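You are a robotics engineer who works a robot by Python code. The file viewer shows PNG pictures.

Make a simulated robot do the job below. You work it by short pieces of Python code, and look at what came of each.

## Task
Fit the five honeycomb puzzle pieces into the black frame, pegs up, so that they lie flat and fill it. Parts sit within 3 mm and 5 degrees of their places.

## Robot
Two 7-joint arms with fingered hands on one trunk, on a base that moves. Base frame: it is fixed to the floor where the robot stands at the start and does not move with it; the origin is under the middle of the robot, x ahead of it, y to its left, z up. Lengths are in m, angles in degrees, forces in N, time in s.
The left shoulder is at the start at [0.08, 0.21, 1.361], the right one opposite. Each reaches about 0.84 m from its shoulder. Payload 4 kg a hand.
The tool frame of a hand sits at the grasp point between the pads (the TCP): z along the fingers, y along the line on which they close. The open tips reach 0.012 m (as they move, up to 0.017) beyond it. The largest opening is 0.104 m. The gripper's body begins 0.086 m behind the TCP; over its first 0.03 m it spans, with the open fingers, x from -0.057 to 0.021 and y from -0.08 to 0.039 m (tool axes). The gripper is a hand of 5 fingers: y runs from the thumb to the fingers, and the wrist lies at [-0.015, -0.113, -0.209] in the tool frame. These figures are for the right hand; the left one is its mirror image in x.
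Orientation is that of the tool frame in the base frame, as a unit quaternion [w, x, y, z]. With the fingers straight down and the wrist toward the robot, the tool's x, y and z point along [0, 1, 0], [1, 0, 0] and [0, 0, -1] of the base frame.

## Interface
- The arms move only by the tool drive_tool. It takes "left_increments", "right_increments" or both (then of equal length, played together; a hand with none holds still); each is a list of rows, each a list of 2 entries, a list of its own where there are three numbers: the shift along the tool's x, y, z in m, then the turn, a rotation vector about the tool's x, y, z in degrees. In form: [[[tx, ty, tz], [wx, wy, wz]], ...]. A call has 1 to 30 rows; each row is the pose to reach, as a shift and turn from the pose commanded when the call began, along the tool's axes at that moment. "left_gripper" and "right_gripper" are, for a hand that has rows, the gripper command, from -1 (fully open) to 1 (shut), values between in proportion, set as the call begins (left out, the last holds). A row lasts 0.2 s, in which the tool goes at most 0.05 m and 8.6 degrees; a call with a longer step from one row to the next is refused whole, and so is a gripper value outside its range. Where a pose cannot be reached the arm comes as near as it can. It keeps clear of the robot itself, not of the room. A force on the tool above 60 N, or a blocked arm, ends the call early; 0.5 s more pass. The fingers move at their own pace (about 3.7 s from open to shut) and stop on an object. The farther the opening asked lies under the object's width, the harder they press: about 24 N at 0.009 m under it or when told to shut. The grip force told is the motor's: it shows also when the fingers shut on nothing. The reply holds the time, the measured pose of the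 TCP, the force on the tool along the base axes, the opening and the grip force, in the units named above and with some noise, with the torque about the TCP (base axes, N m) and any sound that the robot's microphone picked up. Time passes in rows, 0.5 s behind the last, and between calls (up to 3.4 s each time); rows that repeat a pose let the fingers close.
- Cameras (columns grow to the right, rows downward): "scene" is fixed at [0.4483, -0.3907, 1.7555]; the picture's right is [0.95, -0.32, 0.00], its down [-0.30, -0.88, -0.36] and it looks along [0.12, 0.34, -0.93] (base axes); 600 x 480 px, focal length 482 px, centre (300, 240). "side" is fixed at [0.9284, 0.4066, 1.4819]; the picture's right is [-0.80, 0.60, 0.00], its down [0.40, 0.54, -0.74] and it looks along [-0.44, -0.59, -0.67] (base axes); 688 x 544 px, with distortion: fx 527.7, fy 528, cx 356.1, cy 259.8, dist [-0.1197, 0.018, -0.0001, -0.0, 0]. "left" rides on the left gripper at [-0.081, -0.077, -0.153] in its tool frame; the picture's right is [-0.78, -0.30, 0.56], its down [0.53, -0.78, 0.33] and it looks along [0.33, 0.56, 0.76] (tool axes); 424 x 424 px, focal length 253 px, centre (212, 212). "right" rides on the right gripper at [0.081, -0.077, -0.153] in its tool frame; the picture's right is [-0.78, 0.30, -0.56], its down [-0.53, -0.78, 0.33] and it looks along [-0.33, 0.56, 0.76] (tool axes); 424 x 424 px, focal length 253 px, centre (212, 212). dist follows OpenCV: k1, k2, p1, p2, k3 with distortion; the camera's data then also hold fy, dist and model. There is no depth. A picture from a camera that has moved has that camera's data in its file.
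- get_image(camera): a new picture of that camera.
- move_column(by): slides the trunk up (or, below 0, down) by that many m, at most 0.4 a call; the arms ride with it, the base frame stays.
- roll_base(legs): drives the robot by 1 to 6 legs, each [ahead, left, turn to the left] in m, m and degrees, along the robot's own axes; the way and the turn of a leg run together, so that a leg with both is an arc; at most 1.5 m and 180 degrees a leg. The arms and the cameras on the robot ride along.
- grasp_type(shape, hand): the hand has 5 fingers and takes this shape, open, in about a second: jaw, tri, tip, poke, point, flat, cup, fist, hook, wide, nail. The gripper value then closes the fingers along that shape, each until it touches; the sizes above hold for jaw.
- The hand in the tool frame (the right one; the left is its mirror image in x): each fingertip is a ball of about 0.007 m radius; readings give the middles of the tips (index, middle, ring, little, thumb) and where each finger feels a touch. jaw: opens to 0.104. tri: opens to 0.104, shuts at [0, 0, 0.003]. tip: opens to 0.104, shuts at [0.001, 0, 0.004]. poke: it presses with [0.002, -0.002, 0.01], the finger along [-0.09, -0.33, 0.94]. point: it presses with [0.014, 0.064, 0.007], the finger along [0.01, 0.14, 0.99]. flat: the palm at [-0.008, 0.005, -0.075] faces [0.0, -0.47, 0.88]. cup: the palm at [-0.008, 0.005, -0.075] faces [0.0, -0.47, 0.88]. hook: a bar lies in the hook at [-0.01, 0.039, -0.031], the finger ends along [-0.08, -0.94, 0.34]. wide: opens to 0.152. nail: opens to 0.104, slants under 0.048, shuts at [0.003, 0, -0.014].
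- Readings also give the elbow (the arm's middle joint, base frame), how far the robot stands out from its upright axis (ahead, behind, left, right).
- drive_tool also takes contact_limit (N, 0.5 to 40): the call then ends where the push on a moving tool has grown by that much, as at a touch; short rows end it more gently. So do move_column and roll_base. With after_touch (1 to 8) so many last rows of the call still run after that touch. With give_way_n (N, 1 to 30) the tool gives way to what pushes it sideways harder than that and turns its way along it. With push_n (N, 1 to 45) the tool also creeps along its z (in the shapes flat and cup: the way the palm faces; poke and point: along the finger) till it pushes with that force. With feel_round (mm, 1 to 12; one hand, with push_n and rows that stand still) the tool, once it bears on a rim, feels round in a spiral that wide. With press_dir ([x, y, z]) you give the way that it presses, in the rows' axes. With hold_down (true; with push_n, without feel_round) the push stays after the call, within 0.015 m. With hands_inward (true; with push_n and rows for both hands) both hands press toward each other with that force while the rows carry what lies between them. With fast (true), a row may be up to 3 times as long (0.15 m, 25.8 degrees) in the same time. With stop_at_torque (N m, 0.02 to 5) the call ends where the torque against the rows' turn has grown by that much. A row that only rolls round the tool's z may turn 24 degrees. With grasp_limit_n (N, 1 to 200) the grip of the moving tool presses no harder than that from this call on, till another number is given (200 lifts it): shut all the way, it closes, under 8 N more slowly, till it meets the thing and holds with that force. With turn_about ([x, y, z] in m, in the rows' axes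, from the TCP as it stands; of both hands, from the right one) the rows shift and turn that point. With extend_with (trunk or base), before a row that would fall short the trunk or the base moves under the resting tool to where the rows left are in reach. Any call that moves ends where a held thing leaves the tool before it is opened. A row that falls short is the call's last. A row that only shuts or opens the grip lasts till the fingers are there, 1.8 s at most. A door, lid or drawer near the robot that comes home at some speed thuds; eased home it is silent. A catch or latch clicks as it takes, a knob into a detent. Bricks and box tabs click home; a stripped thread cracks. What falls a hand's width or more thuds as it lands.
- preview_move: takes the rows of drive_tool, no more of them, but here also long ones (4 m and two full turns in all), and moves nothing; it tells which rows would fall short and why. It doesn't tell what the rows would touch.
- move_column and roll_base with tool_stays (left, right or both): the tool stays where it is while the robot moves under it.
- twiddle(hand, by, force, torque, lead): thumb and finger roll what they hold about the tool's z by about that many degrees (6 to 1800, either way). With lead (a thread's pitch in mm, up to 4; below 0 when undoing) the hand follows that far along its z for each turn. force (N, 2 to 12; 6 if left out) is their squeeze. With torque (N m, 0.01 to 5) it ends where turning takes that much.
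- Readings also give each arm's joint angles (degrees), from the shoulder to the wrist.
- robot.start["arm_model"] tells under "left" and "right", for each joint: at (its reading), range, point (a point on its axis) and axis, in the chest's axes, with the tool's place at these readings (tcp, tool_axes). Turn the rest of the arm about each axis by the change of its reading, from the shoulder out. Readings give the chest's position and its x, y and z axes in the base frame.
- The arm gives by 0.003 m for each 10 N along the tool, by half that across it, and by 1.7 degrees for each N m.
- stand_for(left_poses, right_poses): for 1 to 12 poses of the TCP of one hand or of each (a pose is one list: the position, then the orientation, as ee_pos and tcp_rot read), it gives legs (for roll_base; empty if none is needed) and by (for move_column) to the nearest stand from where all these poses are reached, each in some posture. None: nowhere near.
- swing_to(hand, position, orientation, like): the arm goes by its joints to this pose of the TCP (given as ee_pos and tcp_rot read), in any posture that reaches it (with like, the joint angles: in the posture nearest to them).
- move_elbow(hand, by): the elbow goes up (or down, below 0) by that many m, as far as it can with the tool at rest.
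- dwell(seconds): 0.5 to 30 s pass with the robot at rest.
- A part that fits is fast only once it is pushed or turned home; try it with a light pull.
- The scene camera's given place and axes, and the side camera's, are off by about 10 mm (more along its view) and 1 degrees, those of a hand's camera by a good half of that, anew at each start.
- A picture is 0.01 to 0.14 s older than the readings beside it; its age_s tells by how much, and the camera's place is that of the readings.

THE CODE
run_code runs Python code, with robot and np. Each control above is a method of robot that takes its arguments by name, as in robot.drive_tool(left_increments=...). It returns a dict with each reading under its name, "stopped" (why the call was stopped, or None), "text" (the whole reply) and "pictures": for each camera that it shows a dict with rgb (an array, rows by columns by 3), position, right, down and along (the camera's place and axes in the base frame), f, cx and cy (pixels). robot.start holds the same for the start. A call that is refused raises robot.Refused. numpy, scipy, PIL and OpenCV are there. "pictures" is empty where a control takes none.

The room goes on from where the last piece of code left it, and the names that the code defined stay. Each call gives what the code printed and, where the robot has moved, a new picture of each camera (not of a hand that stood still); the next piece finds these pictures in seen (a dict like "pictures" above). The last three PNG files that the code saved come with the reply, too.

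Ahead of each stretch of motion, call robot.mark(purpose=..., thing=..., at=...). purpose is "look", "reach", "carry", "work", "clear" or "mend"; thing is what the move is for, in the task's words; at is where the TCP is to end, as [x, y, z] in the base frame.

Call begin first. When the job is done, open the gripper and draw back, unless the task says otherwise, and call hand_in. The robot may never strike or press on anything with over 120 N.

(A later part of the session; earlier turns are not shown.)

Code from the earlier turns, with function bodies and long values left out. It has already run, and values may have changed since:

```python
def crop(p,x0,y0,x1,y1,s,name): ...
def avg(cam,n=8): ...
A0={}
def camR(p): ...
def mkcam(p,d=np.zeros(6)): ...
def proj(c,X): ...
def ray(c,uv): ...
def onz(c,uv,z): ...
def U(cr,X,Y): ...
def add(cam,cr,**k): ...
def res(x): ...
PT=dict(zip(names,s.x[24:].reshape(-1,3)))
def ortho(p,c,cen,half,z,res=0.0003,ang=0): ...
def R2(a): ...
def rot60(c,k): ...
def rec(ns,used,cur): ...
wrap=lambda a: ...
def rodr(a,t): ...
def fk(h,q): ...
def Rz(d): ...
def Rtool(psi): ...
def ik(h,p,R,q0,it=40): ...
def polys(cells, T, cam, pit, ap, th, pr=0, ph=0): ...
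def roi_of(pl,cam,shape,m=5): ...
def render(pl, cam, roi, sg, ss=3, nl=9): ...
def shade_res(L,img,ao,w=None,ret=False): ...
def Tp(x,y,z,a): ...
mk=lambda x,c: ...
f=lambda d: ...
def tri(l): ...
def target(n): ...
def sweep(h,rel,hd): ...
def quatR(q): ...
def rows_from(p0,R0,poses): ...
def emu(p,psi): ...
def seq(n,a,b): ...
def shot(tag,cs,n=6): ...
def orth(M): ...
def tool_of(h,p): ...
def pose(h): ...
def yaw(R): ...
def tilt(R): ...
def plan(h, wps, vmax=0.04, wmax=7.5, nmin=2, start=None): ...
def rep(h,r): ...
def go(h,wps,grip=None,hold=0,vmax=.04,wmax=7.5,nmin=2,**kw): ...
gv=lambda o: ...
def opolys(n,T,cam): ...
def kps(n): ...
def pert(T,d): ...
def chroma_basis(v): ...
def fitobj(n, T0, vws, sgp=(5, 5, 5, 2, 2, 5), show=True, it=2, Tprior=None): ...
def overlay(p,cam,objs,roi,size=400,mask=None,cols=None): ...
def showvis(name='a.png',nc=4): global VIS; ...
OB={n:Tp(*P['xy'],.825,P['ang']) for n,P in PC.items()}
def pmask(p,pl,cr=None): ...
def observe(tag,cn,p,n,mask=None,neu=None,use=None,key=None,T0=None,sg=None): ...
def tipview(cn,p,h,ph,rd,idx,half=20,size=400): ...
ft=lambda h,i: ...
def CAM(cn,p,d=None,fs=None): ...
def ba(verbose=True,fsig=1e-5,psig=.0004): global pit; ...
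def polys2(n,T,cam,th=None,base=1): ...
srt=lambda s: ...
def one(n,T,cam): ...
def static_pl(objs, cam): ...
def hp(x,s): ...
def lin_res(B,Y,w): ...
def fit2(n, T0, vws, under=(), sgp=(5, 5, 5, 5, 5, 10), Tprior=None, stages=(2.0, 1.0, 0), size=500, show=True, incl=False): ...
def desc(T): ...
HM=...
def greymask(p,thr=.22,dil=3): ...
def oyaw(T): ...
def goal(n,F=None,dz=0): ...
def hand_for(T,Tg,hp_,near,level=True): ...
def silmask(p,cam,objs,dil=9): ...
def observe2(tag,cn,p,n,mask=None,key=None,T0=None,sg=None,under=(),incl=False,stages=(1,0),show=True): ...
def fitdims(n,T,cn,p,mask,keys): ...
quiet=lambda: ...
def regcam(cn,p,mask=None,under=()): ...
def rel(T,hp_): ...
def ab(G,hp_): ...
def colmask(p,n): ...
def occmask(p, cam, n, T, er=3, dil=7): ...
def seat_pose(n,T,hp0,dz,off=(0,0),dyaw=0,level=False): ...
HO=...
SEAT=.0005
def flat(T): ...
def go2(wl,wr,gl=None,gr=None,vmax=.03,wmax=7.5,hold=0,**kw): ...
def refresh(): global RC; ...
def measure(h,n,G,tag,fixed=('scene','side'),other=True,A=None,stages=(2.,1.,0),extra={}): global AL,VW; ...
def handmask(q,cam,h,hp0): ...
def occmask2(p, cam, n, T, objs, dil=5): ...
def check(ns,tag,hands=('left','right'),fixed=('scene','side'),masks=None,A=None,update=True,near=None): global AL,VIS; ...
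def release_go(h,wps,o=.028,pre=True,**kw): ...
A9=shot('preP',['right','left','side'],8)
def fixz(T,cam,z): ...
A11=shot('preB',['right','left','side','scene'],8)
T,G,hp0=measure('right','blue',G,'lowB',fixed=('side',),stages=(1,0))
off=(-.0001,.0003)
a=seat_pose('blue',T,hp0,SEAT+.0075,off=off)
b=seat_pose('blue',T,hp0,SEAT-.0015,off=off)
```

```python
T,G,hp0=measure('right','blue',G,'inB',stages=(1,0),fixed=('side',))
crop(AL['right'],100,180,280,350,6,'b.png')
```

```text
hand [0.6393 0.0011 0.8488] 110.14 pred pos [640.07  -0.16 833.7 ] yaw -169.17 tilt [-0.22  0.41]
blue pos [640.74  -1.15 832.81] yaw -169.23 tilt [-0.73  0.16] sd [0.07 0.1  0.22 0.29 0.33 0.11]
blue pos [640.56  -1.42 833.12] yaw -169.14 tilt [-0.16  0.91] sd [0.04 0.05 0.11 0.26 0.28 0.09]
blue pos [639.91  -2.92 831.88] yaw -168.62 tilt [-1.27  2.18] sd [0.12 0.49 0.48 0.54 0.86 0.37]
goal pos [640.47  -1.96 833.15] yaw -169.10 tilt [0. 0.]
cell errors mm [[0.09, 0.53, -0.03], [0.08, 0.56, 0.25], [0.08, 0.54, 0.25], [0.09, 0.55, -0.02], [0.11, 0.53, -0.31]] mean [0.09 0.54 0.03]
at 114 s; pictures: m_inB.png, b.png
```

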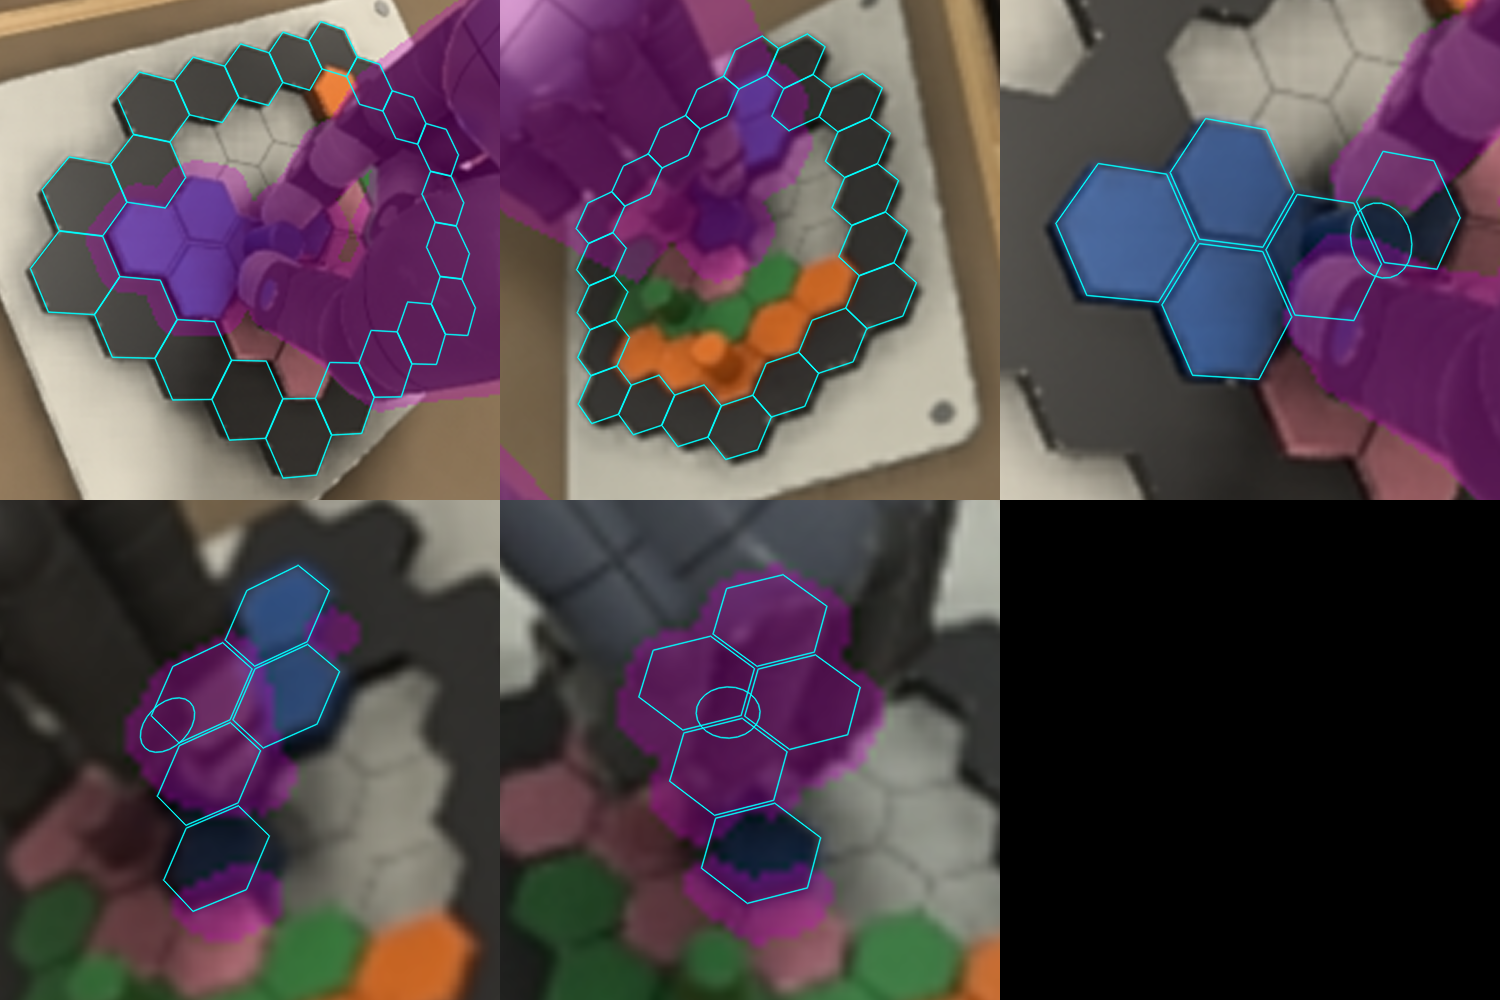

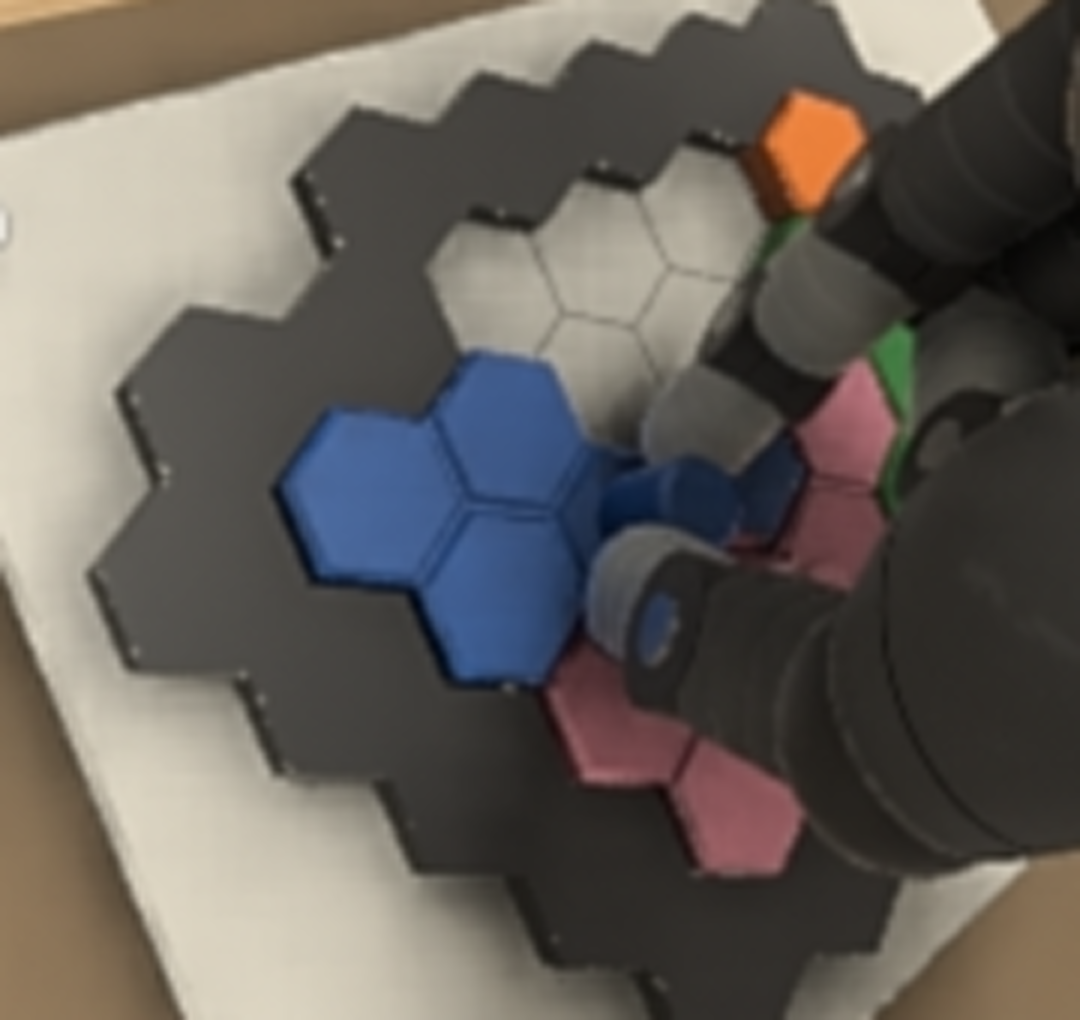

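```python
p0,R0=pose('right'); y0=yaw(R0); pn=p0+[.0008,-.0013,-.001]
robot.mark(purpose='work',thing='blue puzzle piece',at=pn.tolist())
r=go('right',[(pn,y0,R0)],vmax=.0015)
p0,R0=pose('right'); y0=yaw(R0)
robot.mark(purpose='clear',thing='blue puzzle piece',at=(p0+[0,0,.035]).tolist())
r=release_go('right',[(p0+[0,0,.035],y0)],o=.026,vmax=.02)
print('hole',PT['hole'])
HE=np.array([onz(CAM('scene',A0['scene']),U((300,280,7),*v),PT['hole'][2]) for v in [(218,226),(372,222),(377,397),(220,402)]]); print(HE)
tp=np.r_[OB['yellow'][1][:2],.8438]
for psi in (-60,-70,-80,-90): print(psi,((HE-tp)@Rtool(psi)).round(3).tolist())
print(r['right_fingertips'])
crop(A9['side'],270,200,360,320,8,'a.png'); crop(A11['side'],260,90,360,230,7,'b.png')
```

```text
2 rows
t 114.5 stop None | pos [0.64   0.0002 0.8488] yaw 110.04 tilt [ 0.49 -0.15] F [-1.3, 0.6, 1.4] open 0.0076 grip 7.3
  tips [0.0004, 0.0092, 0.0045] [-0.0005, -0.013, 0.0033] q [-26.5, 33.5, -5.2, 58.5, 39.5, -93.5, -92.4]
   right_touch [[0.0003, 0.0043, 0.0038], None, None, None, [0.0004, -0.0069, 0.0022]]
   right joints allow a turn about the tool's z of [250.0, -90.0]
5 rows
t 116.8 stop None | pos [ 0.6389 -0.0014  0.8809] yaw 110.13 tilt [-0.09 -0.15] F [1.2, 0.2, 0.0] open 0.0263 grip 0.1
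  tips [-0.0001, 0.0199, 0.004] [-0.0007, -0.0203, 0.0032] q [-26.4, 34.8, -5.1, 62.9, 40.1, -98.5, -88.7]
   right joints allow a turn about the tool's z of [250.0, -100.0]
hole [ 0.5529 -0.2697  0.9046]
[[ 0.5425 -0.2423  0.9046]
 [ 0.5804 -0.2552  0.9046]
 [ 0.5645 -0.2975  0.9046]
 [ 0.5264 -0.2848  0.9046]]
-60 [[-0.06, -0.094, -0.061], [-0.034, -0.064, -0.061], [-0.069, -0.035, -0.061], [-0.096, -0.065, -0.061]]
-70 [[-0.076, -0.082, -0.061], [-0.045, -0.057, -0.061], [-0.074, -0.023, -0.061], [-0.106, -0.048, -0.061]]
-80 [[-0.089, -0.068, -0.061], [-0.054, -0.048, -0.061], [-0.077, -0.01, -0.061], [-0.112, -0.029, -0.061]]
-90 [[-0.099, -0.051, -0.061], [-0.061, -0.038, -0.061], [-0.077, 0.004, -0.061], [-0.115, -0.009, -0.061]]
[[-0.0001, 0.0199, 0.004], [-0.0087, -0.0035, -0.0474], [-0.0255, -0.0065, -0.0565], [-0.0358, -0.0086, -0.0615], [-0.0007, -0.0203, 0.0032]]
at 117 s; pictures: scene, right, side, a.png, b.png
```

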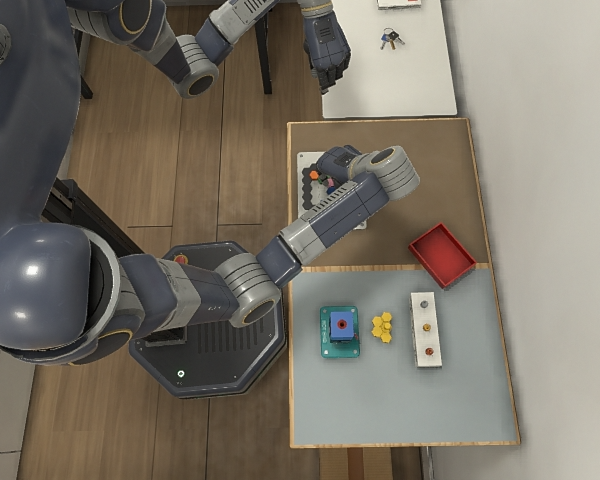

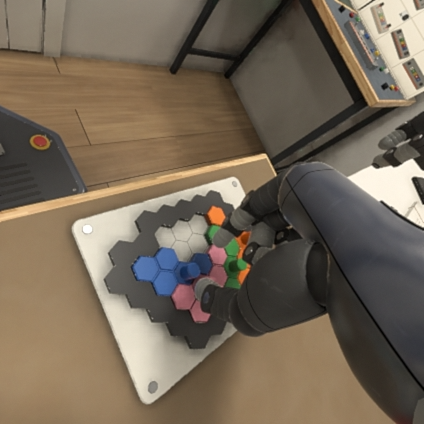

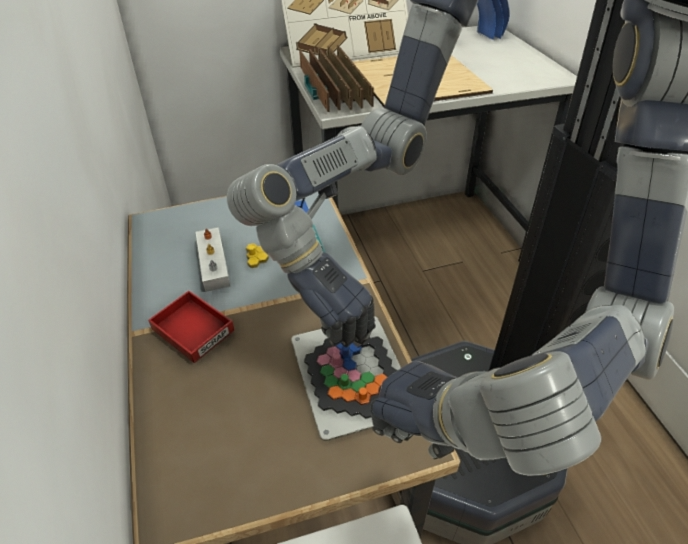

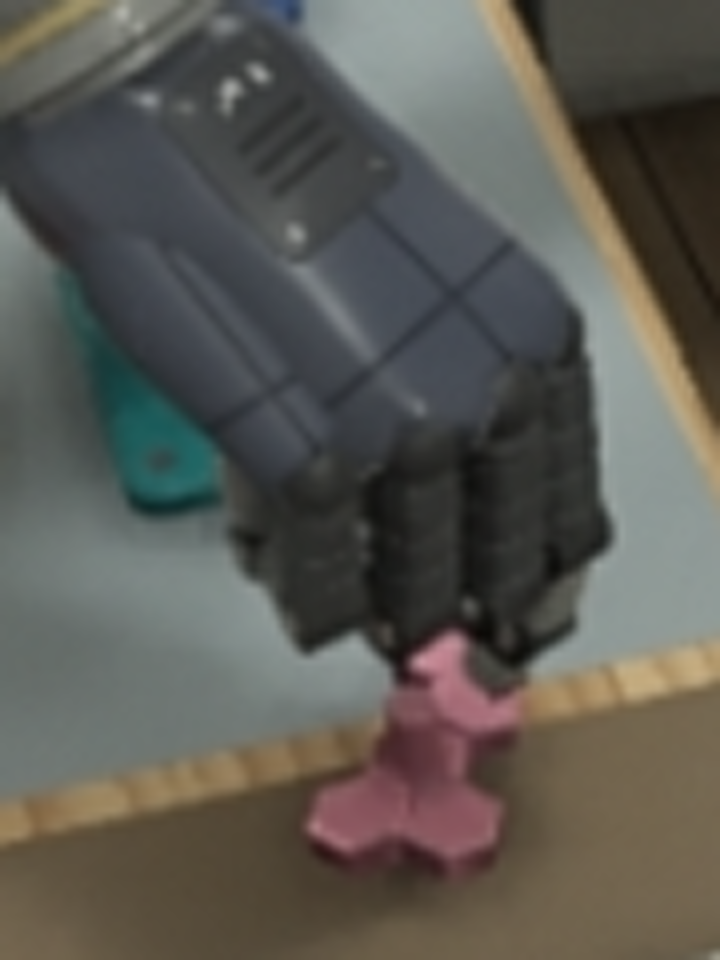

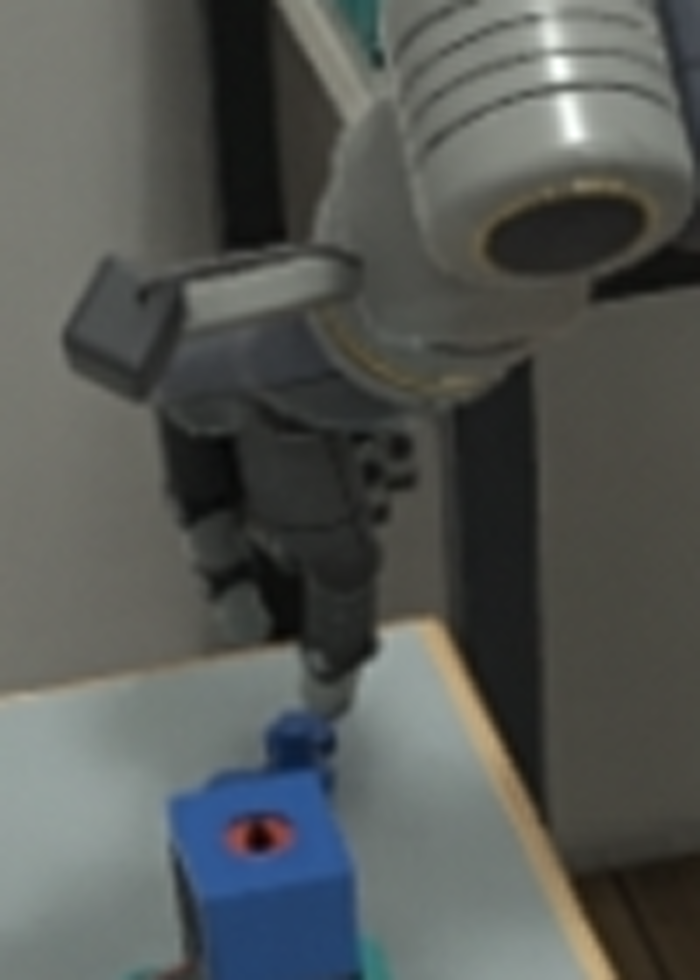

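```python
tp=np.r_[OB['yellow'][1][:2],.872]
wp=[([.655,-.14,.915],20),(tp+[.003,.012,.025],-70),(tp,-75)]
rows=plan('right',wp,.035,7.8); print(len(rows))
pv=robot.preview_move(right_increments=rows)['text']; print(pv)
robot.mark(purpose='reach',thing='yellow puzzle piece',at=[*tp[:2],.8435])
if pv.startswith('every row'): r=go('right',wp,vmax=.035,wmax=7.8)
```

```text
26
every row is in reach
right fingertips at the last pose, as now bent (base frame): [[0.648, -0.313, 0.869], [0.633, -0.292, 0.92], [0.617, -0.293, 0.929], [0.606, -0.294, 0.935], [0.638, -0.273, 0.87]]
26 rows
t 122.3 stop None | pos [ 0.6425 -0.2947  0.8717] yaw -75.27 tilt [-0.3  -0.03] F [0.6, 0.1, 0.4] open 0.0263 grip 0.0
  tips [-0.0001, 0.0199, 0.004] [-0.0007, -0.0203, 0.0032] q [-26.8, 14.6, 9.3, 88.5, -38.5, -93.2, 72.4]
   right joints allow a turn about the tool's z of [130.0, -260.0]
at 122 s; pictures: scene, right, side
```

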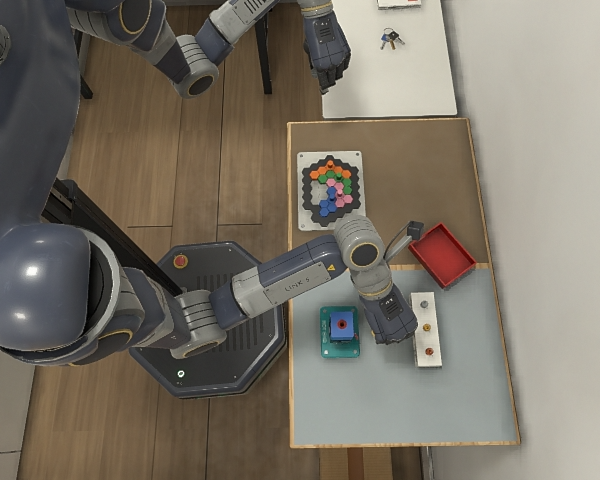

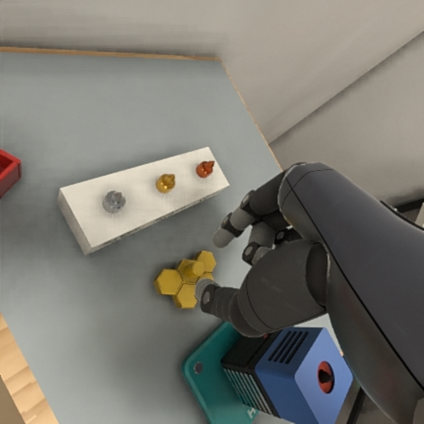

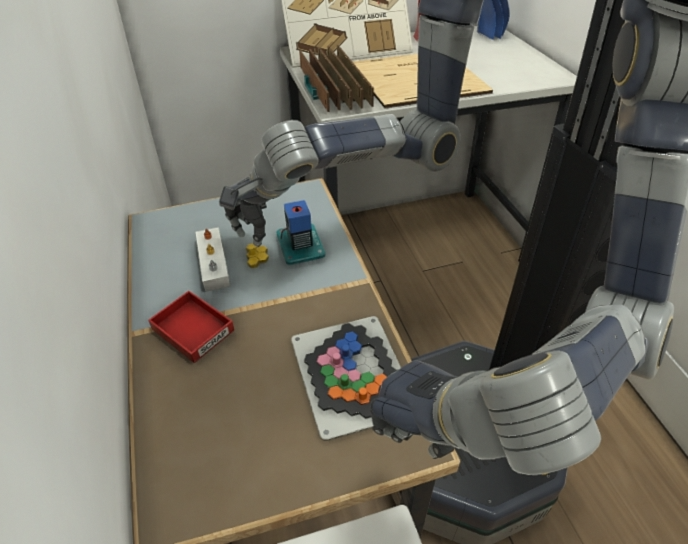

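```python
A13=shot('preY',['right','left','side','scene'],8); p=A13['right']; print(pose('right')[0]); VIS=[]
Ty=fit2('yellow',OB['yellow'],[('right',p,CAM('right',p),HO['right'],1)],sgp=(3,3,.3,.2,.2,3)); print(desc(OB['yellow'])); showvis('p3.png')
out=check(['blue','pink','green','orange'],'setB',hands=('left',),A=A13)
```

```text
[ 0.6425 -0.2947  0.8717]
yellow pos [ 642.06 -295.44  828.66] yaw 6.29 tilt [0.06 0.05] sd [0.07 0.09 0.19 0.15 0.17 0.12]
pos [ 641.87 -293.55  828.14] yaw 5.31 tilt [0. 0.]
blue pos [641.01  -1.93 833.43] yaw -169.31 tilt [-0.97  0.83] sd [0.04 0.06 0.08 0.18 0.21 0.11]
  dyaw -0.22 cell errors mm [[0.54, 0.02, 0.28], [0.45, 0.12, 0.16], [0.46, 0.05, 0.44], [0.52, 0.1, 0.0], [0.61, -0.0, 0.11]] mean [0.52 0.06 0.2 ]
pink pos [660.5    2.07 833.68] yaw -109.52 tilt [-0.22  0.27] sd [0.03 0.04 0.05 0.09 0.17 0.06]
  dyaw -0.43 cell errors mm [[0.49, 0.26, 0.52], [0.38, 0.16, 0.64], [0.35, 0.31, 0.59], [0.63, 0.21, 0.46], [0.74, 0.31, 0.34]] mean [0.52 0.25 0.51]
green pos [673.38  39.76 833.36] yaw -48.89 tilt [-0.46  0.17] sd [0.04 0.04 0.07 0.15 0.19 0.08]
  dyaw 0.20 cell errors mm [[0.35, 0.33, 0.2], [0.31, 0.22, -0.09], [0.29, 0.29, 0.05], [0.4, 0.38, 0.35], [0.47, 0.36, 0.35]] mean [0.36 0.31 0.17]
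orange pos [666.45  73.6  833.32] yaw -109.10 tilt [-0.37  0.26] sd [0.03 0.03 0.06 0.16 0.12 0.06]
  dyaw -0.01 cell errors mm [[-0.06, 0.33, 0.17], [-0.07, 0.32, 0.47], [-0.06, 0.33, 0.32], [-0.06, 0.33, 0.06], [-0.06, 0.33, -0.05]] mean [-0.06  0.33  0.19]
at 122 s; pictures: p3.png, c_setB.png
```

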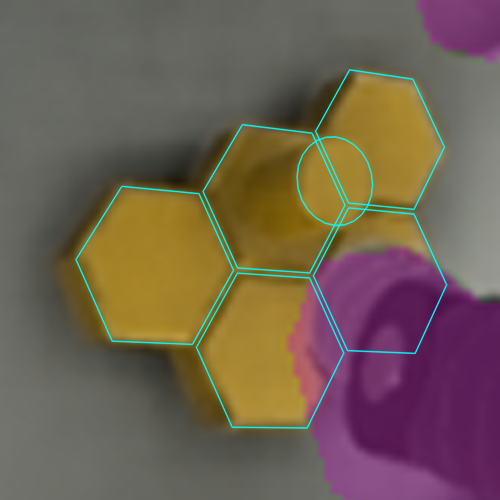

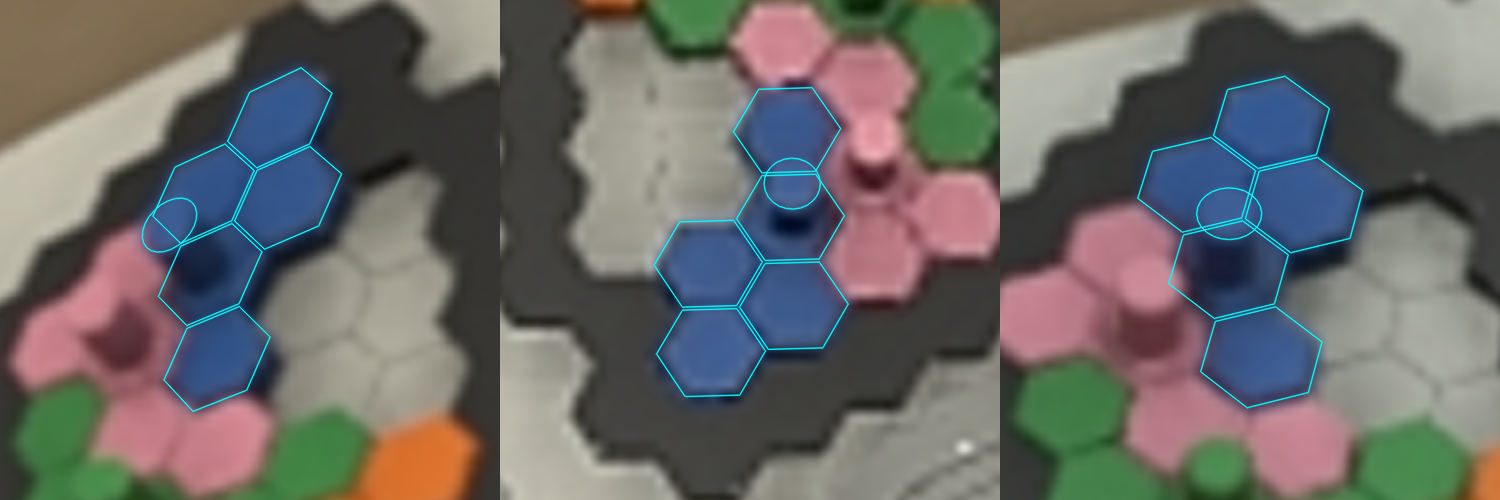

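```python
tp=np.array([.6421,-.2955,.8437])
robot.mark(purpose='reach',thing='yellow puzzle piece',at=tp.tolist())
r=go('right',[(tp,-75.2)],vmax=.01,contact_limit=4)
e=pose('right')[0]-tp
if np.abs(e).max()<.0022 and not r['stopped']:
    r=robot.drive_tool(right_increments=[[[0,0,0],[0,0,0]]],right_gripper=1,grasp_limit_n=8); rep('right',r)
```

```text
4 rows
t 124.0 stop None | pos [ 0.644  -0.2941  0.8453] yaw -75.22 tilt [0.21 0.14] F [-0.5, -0.6, 0.2] open 0.0263 grip 0.1
  tips [-0.0001, 0.0199, 0.004] [-0.0007, -0.0203, 0.0032] q [-26.7, 12.9, 9.4, 85.1, -37.9, -88.7, 75.6]
   right joints allow a turn about the tool's z of [120.0, -250.0]
t 125.8 stop None | pos [ 0.644  -0.2942  0.8455] yaw -75.22 tilt [0.24 0.14] F [-0.1, -0.8, -0.7] open 0.0084 grip 7.9
  tips [0.0007, 0.0093, 0.0045] [-0.0011, -0.013, 0.0018] q [-26.7, 12.9, 9.4, 85.2, -37.9, -88.7, 75.6]
   left_mean force [-0.09, 0.24, -0.16]
   right_mean force [0.1, -0.17, 0.2]
   right_touch [[0.0003, 0.004, 0.0034], None, None, None, [-0.0009, -0.0065, 0.0012]]
   right joints allow a turn about the tool's z of [120.0, -250.0]
at 126 s; pictures: scene, right, side
```

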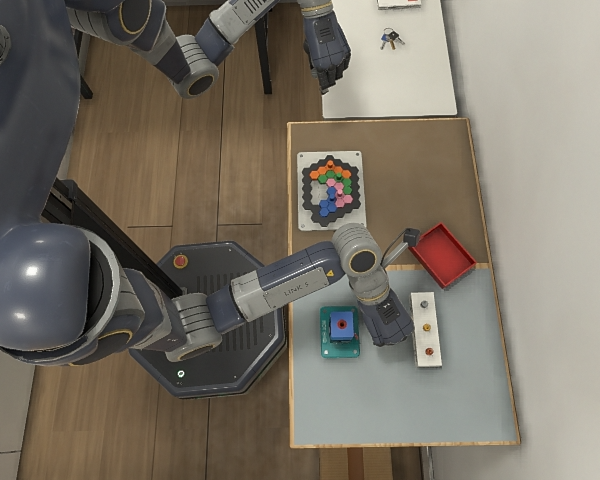

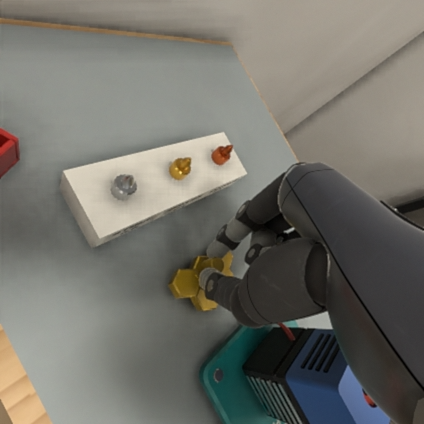

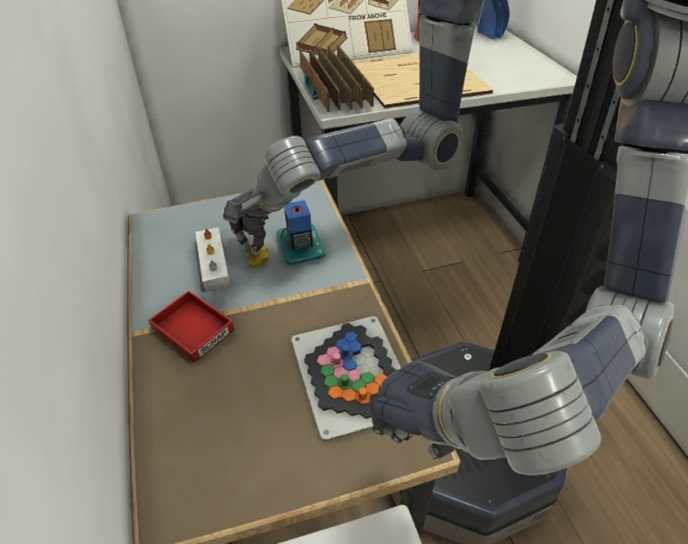

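```python
A14=shot('gripY',['right','side'],8); p=A14['right']
T=fit2('yellow',Ty,[('right',p,CAM('right',p),HM['right'],1)],sgp=(2,2,.5,1,1,5),size=800); showvis('g4.png')
hp0=tool_of('right',p); T=fixz(T,CAM('right',p),.8285); G=rel(T,hp0); print(G[1])
pn,yn,Rn=hand_for(T,goal('yellow',dz=SEAT+.0135),hp0,110,False); pn=pn+[-.002,.001,0]; print(pn,yn); p0=hp0[0]
wp=[(p0+[.002,.002,.045],-72),([.655,-.2,.915],-25),([.635,-.06,.905],65),(pn+[-.001,-.003,.022],yn-3),(pn,yn)]
rows=plan('right',wp,.035,7.9); print(len(rows))
print(robot.preview_move(right_increments=rows[:30])['text'])
```

```text
yellow pos [ 640.9 -294.9  828.1] yaw 12.38 tilt [-3.12 -1.04] sd [0.06 0.08 0.17 0.38 0.42 0.2 ]
[-0.003  -0.0002  0.017 ]
[0.6095 0.0287 0.8637] 103.29930059566874
28
every row is in reach
right fingertips at the last pose, as now bent (base frame): [[0.604, 0.037, 0.858], [0.617, 0.027, 0.915], [0.633, 0.028, 0.923], [0.644, 0.029, 0.929], [0.61, 0.016, 0.861]]
at 126 s; pictures: scene, side, g4.png
```

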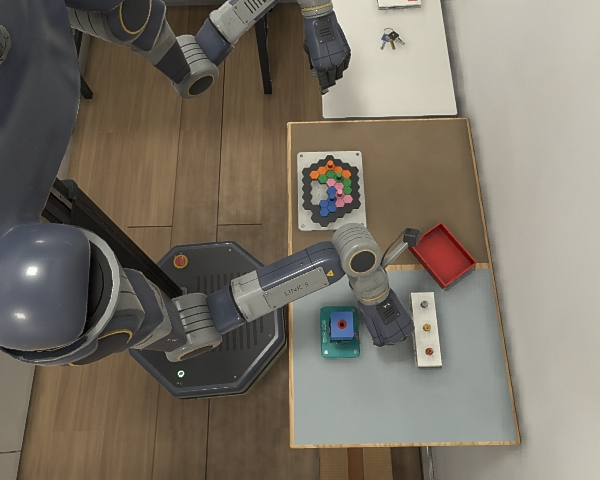

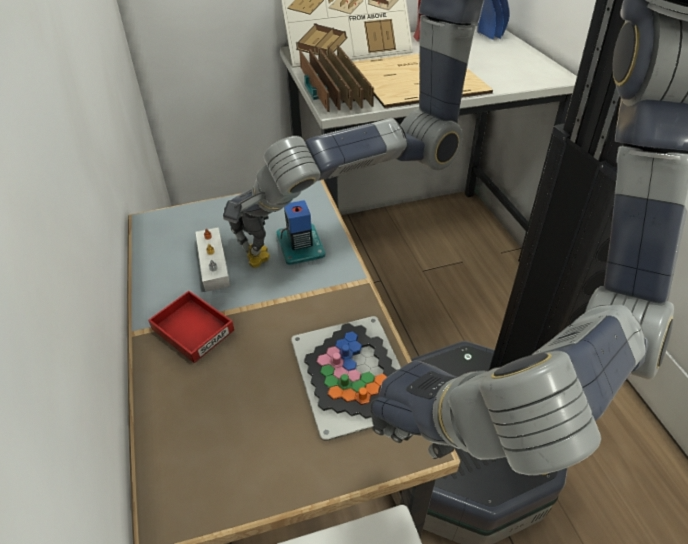

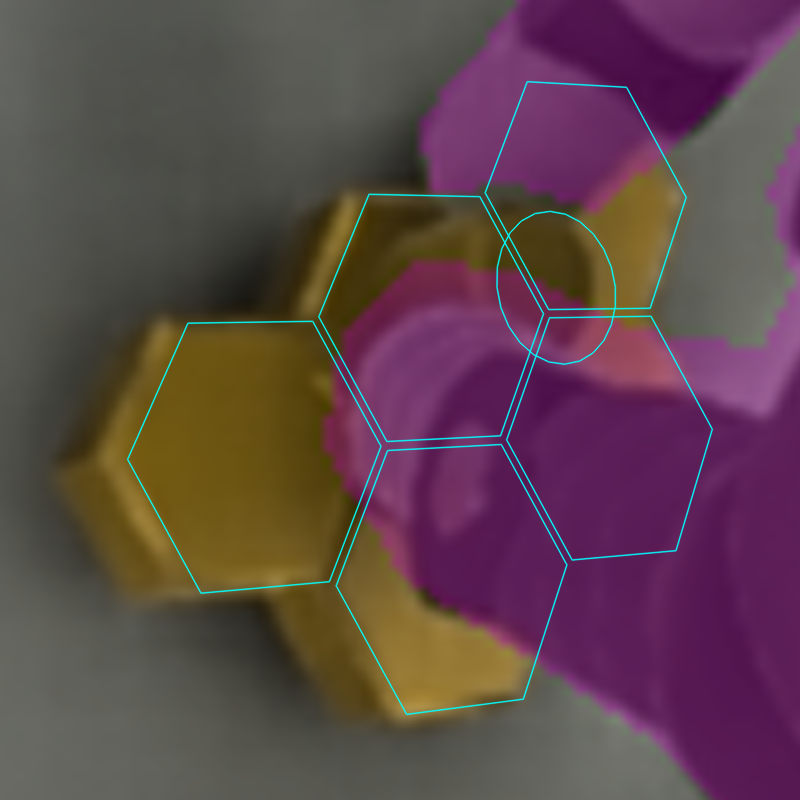

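```python
G=(G[0],np.array([-.0005,-.0012,.016])); T=ab(G,hp0)
pn,yn,Rn=hand_for(T,goal('yellow',dz=SEAT+.0135),hp0,110,False); pn=pn+[-.002,.001,0]; print(pn,yn)
wp=[(p0+[.002,.002,.045],-72),([.655,-.2,.915],-25),([.635,-.06,.905],65),(pn+[-.001,-.003,.022],yn-3),(pn,yn)]
robot.mark(purpose='carry',thing='yellow puzzle piece',at=(pn+[.002,-.001,-.0135]).tolist())
r=go('right',wp,vmax=.035,wmax=7.9)
```

```text
[0.6117 0.0302 0.8627] 103.29930059566874
28 rows
t 131.8 stop None | pos [0.6081 0.0295 0.8613] yaw 103.63 tilt [-0.23 -0.19] F [-0.2, 1.2, 0.8] open 0.0049 grip 7.8
  tips [0.0011, 0.0091, 0.0048] [0.001, -0.0117, 0.0026] q [-31.5, 27.4, -4.1, 69.7, 38.6, -91.6, -80.1]
   right_touch [[0.0008, 0.0047, 0.0044], None, None, None, [0.0009, -0.0064, 0.0031]]
   right joints allow a turn about the tool's z of [240.0, -110.0]
at 132 s; pictures: scene, right, side
```

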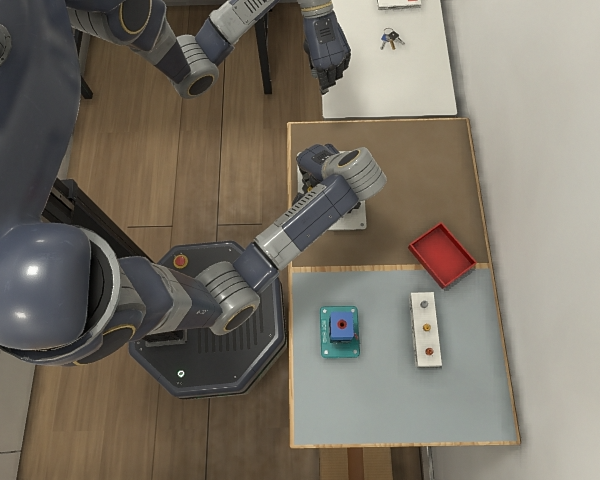

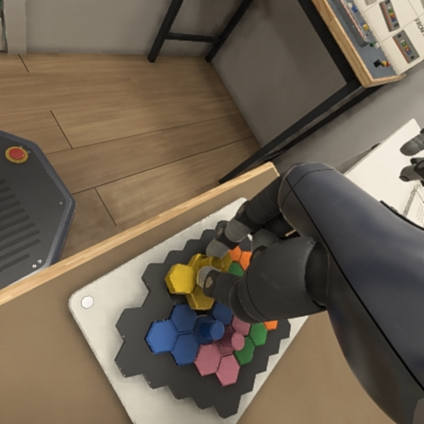

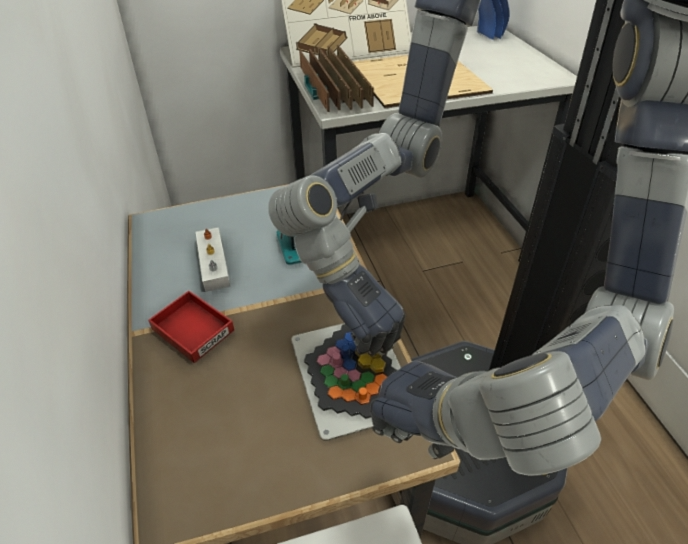

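```python
G0=G
T,G,hp0=measure('right','yellow',G,'hovY',stages=(1,0))
crop(AL['right'],120,200,280,350,6,'b.png')
```

```text
hand [0.6081 0.0295 0.8613] 103.63 pred pos [608.78  28.41 845.35] yaw -168.77 tilt [-0.01  0.06]
yellow pos [608.04  27.25 847.86] yaw -176.40 tilt [2.13 2.64] sd [0.08 0.09 0.21 0.23 0.21 0.1 ]
yellow pos [609.07  28.76 844.17] yaw -176.91 tilt [-0.15  3.39] sd [0.05 0.05 0.1  0.24 0.25 0.09]
yellow pos [609.63  28.95 843.87] yaw -174.50 tilt [-3.26  4.36] sd [0.11 0.21 0.31 0.69 0.84 0.37]
goal pos [614.4   28.13 833.15] yaw -169.10 tilt [0. 0.]
cell errors mm [[-5.34, 0.64, 11.01], [-7.83, 1.73, 12.04], [-7.5, -0.97, 12.03], [-5.01, -2.06, 11.0], [-2.84, -0.45, 9.99]] mean [-5.7  -0.22 11.21]
at 132 s; pictures: m_hovY.png, b.png
```

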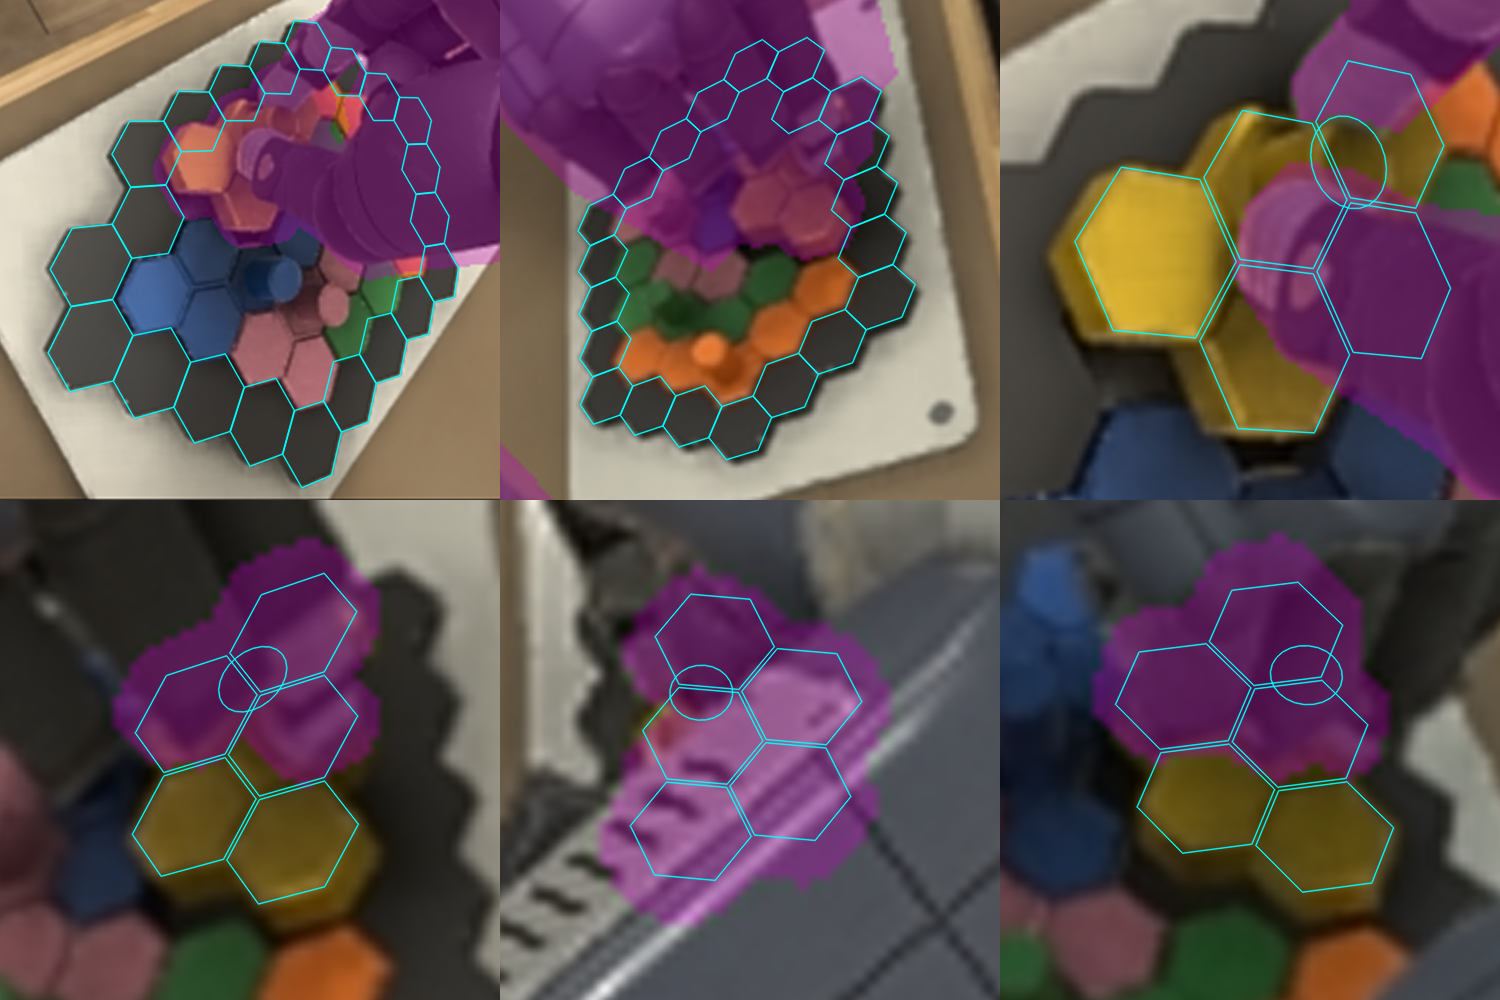

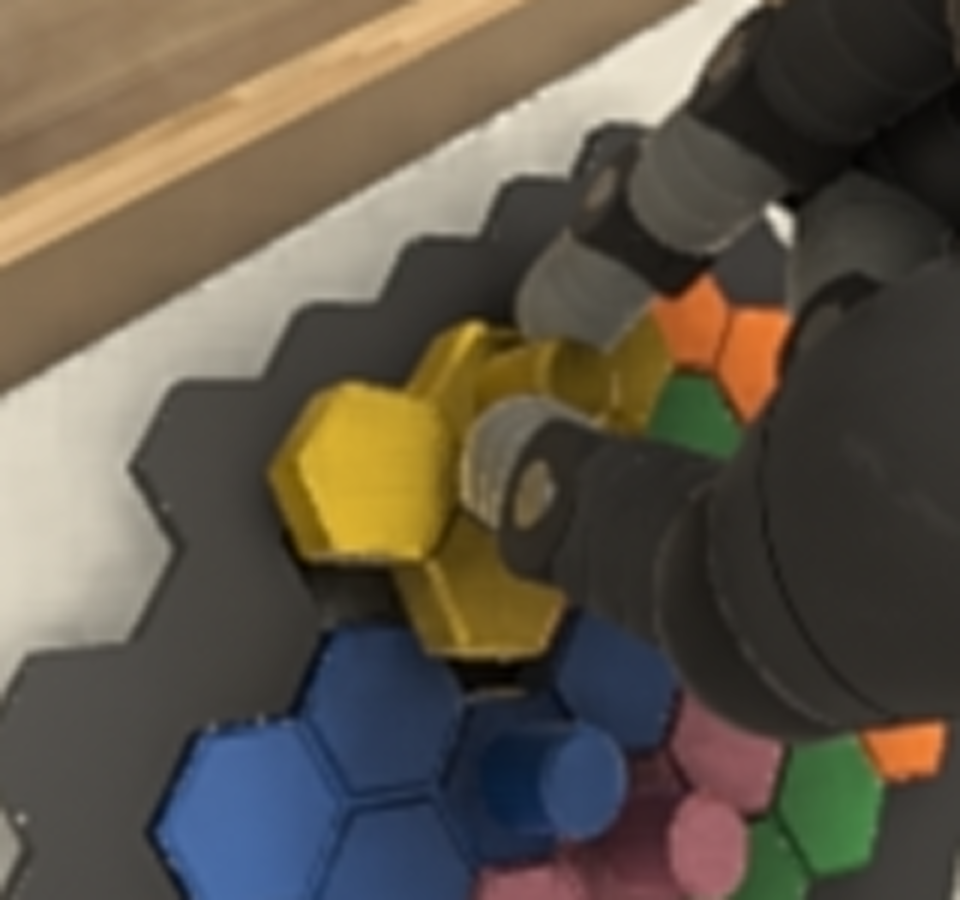

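```python
off=(.0002,.0001)
a=seat_pose('yellow',T,hp0,SEAT+.0108,off=off,dyaw=-.4); print(a[:2])
r=go('right',[a],vmax=.003,wmax=3.5)
```

```text
(array([0.6135, 0.0288, 0.8611]), np.float64(111.03646290901669))
2 rows
t 132.6 stop None | pos [0.6156 0.0307 0.8624] yaw 110.69 tilt [-0.18  0.24] F [0.4, -0.7, 0.0] open 0.0088 grip 7.8
  tips [0.0011, 0.0074, 0.0039] [-0.0002, -0.0132, 0.0036] q [-30.8, 31.1, -5.2, 64.4, 40.0, -94.4, -86.8]
   right_touch [[0.0012, 0.0036, 0.0037], None, None, None, [-0.0003, -0.0077, 0.0026]]
   right joints allow a turn about the tool's z of [250.0, -100.0]
at 133 s; pictures: scene, right, side
```

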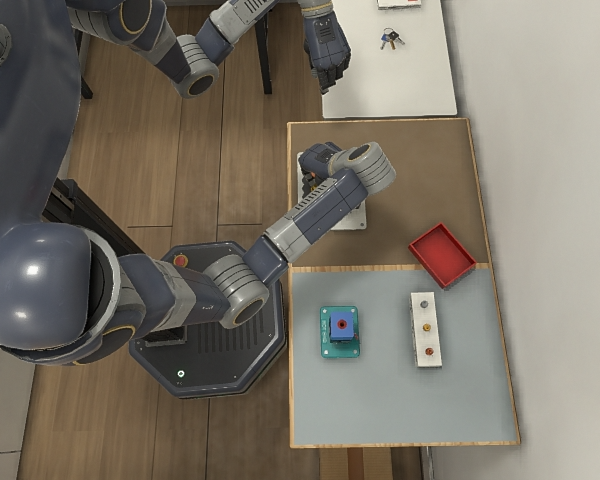

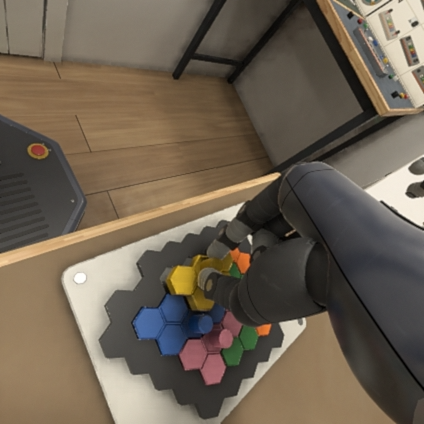

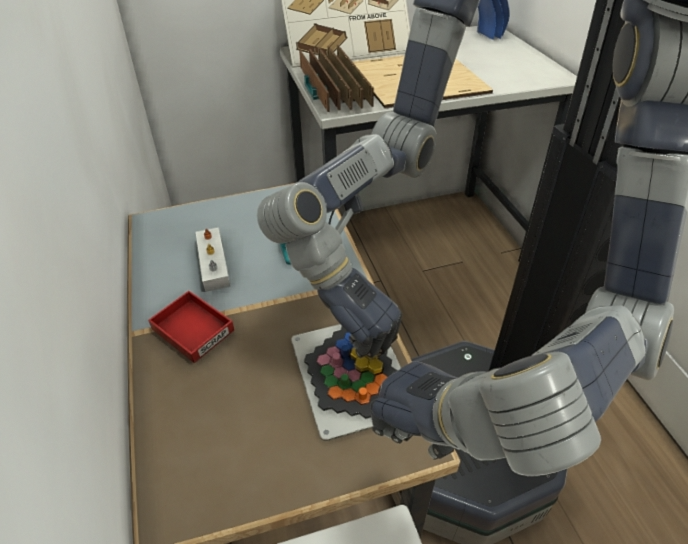

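```python
T,G,hp0=measure('right','yellow',G,'lowY',fixed=('side',),stages=(1,0))
crop(AL['right'],120,200,280,350,6,'b.png')
```

```text
hand [0.6156 0.0307 0.8624] 110.69 pred pos [616.72  30.25 845.19] yaw -169.84 tilt [-0.59  2.88]
yellow pos [615.92  27.79 844.86] yaw -167.38 tilt [3.08 0.14] sd [0.06 0.09 0.17 0.14 0.14 0.09]
yellow pos [616.36  27.69 844.75] yaw -168.77 tilt [1.07 1.09] sd [0.04 0.05 0.08 0.19 0.21 0.08]
yellow pos [616.57  28.12 844.94] yaw -169.75 tilt [0.78 1.79] sd [0.08 0.17 0.21 0.49 0.03 0.25]
goal pos [614.4   28.13 833.15] yaw -169.10 tilt [0. 0.]
cell errors mm [[1.95, -0.44, 11.59], [2.07, -0.47, 12.07], [2.04, -0.36, 11.63], [1.93, -0.33, 11.16], [1.84, -0.41, 11.11]] mean [ 1.97 -0.4  11.51]
at 133 s; pictures: m_lowY.png, b.png
```

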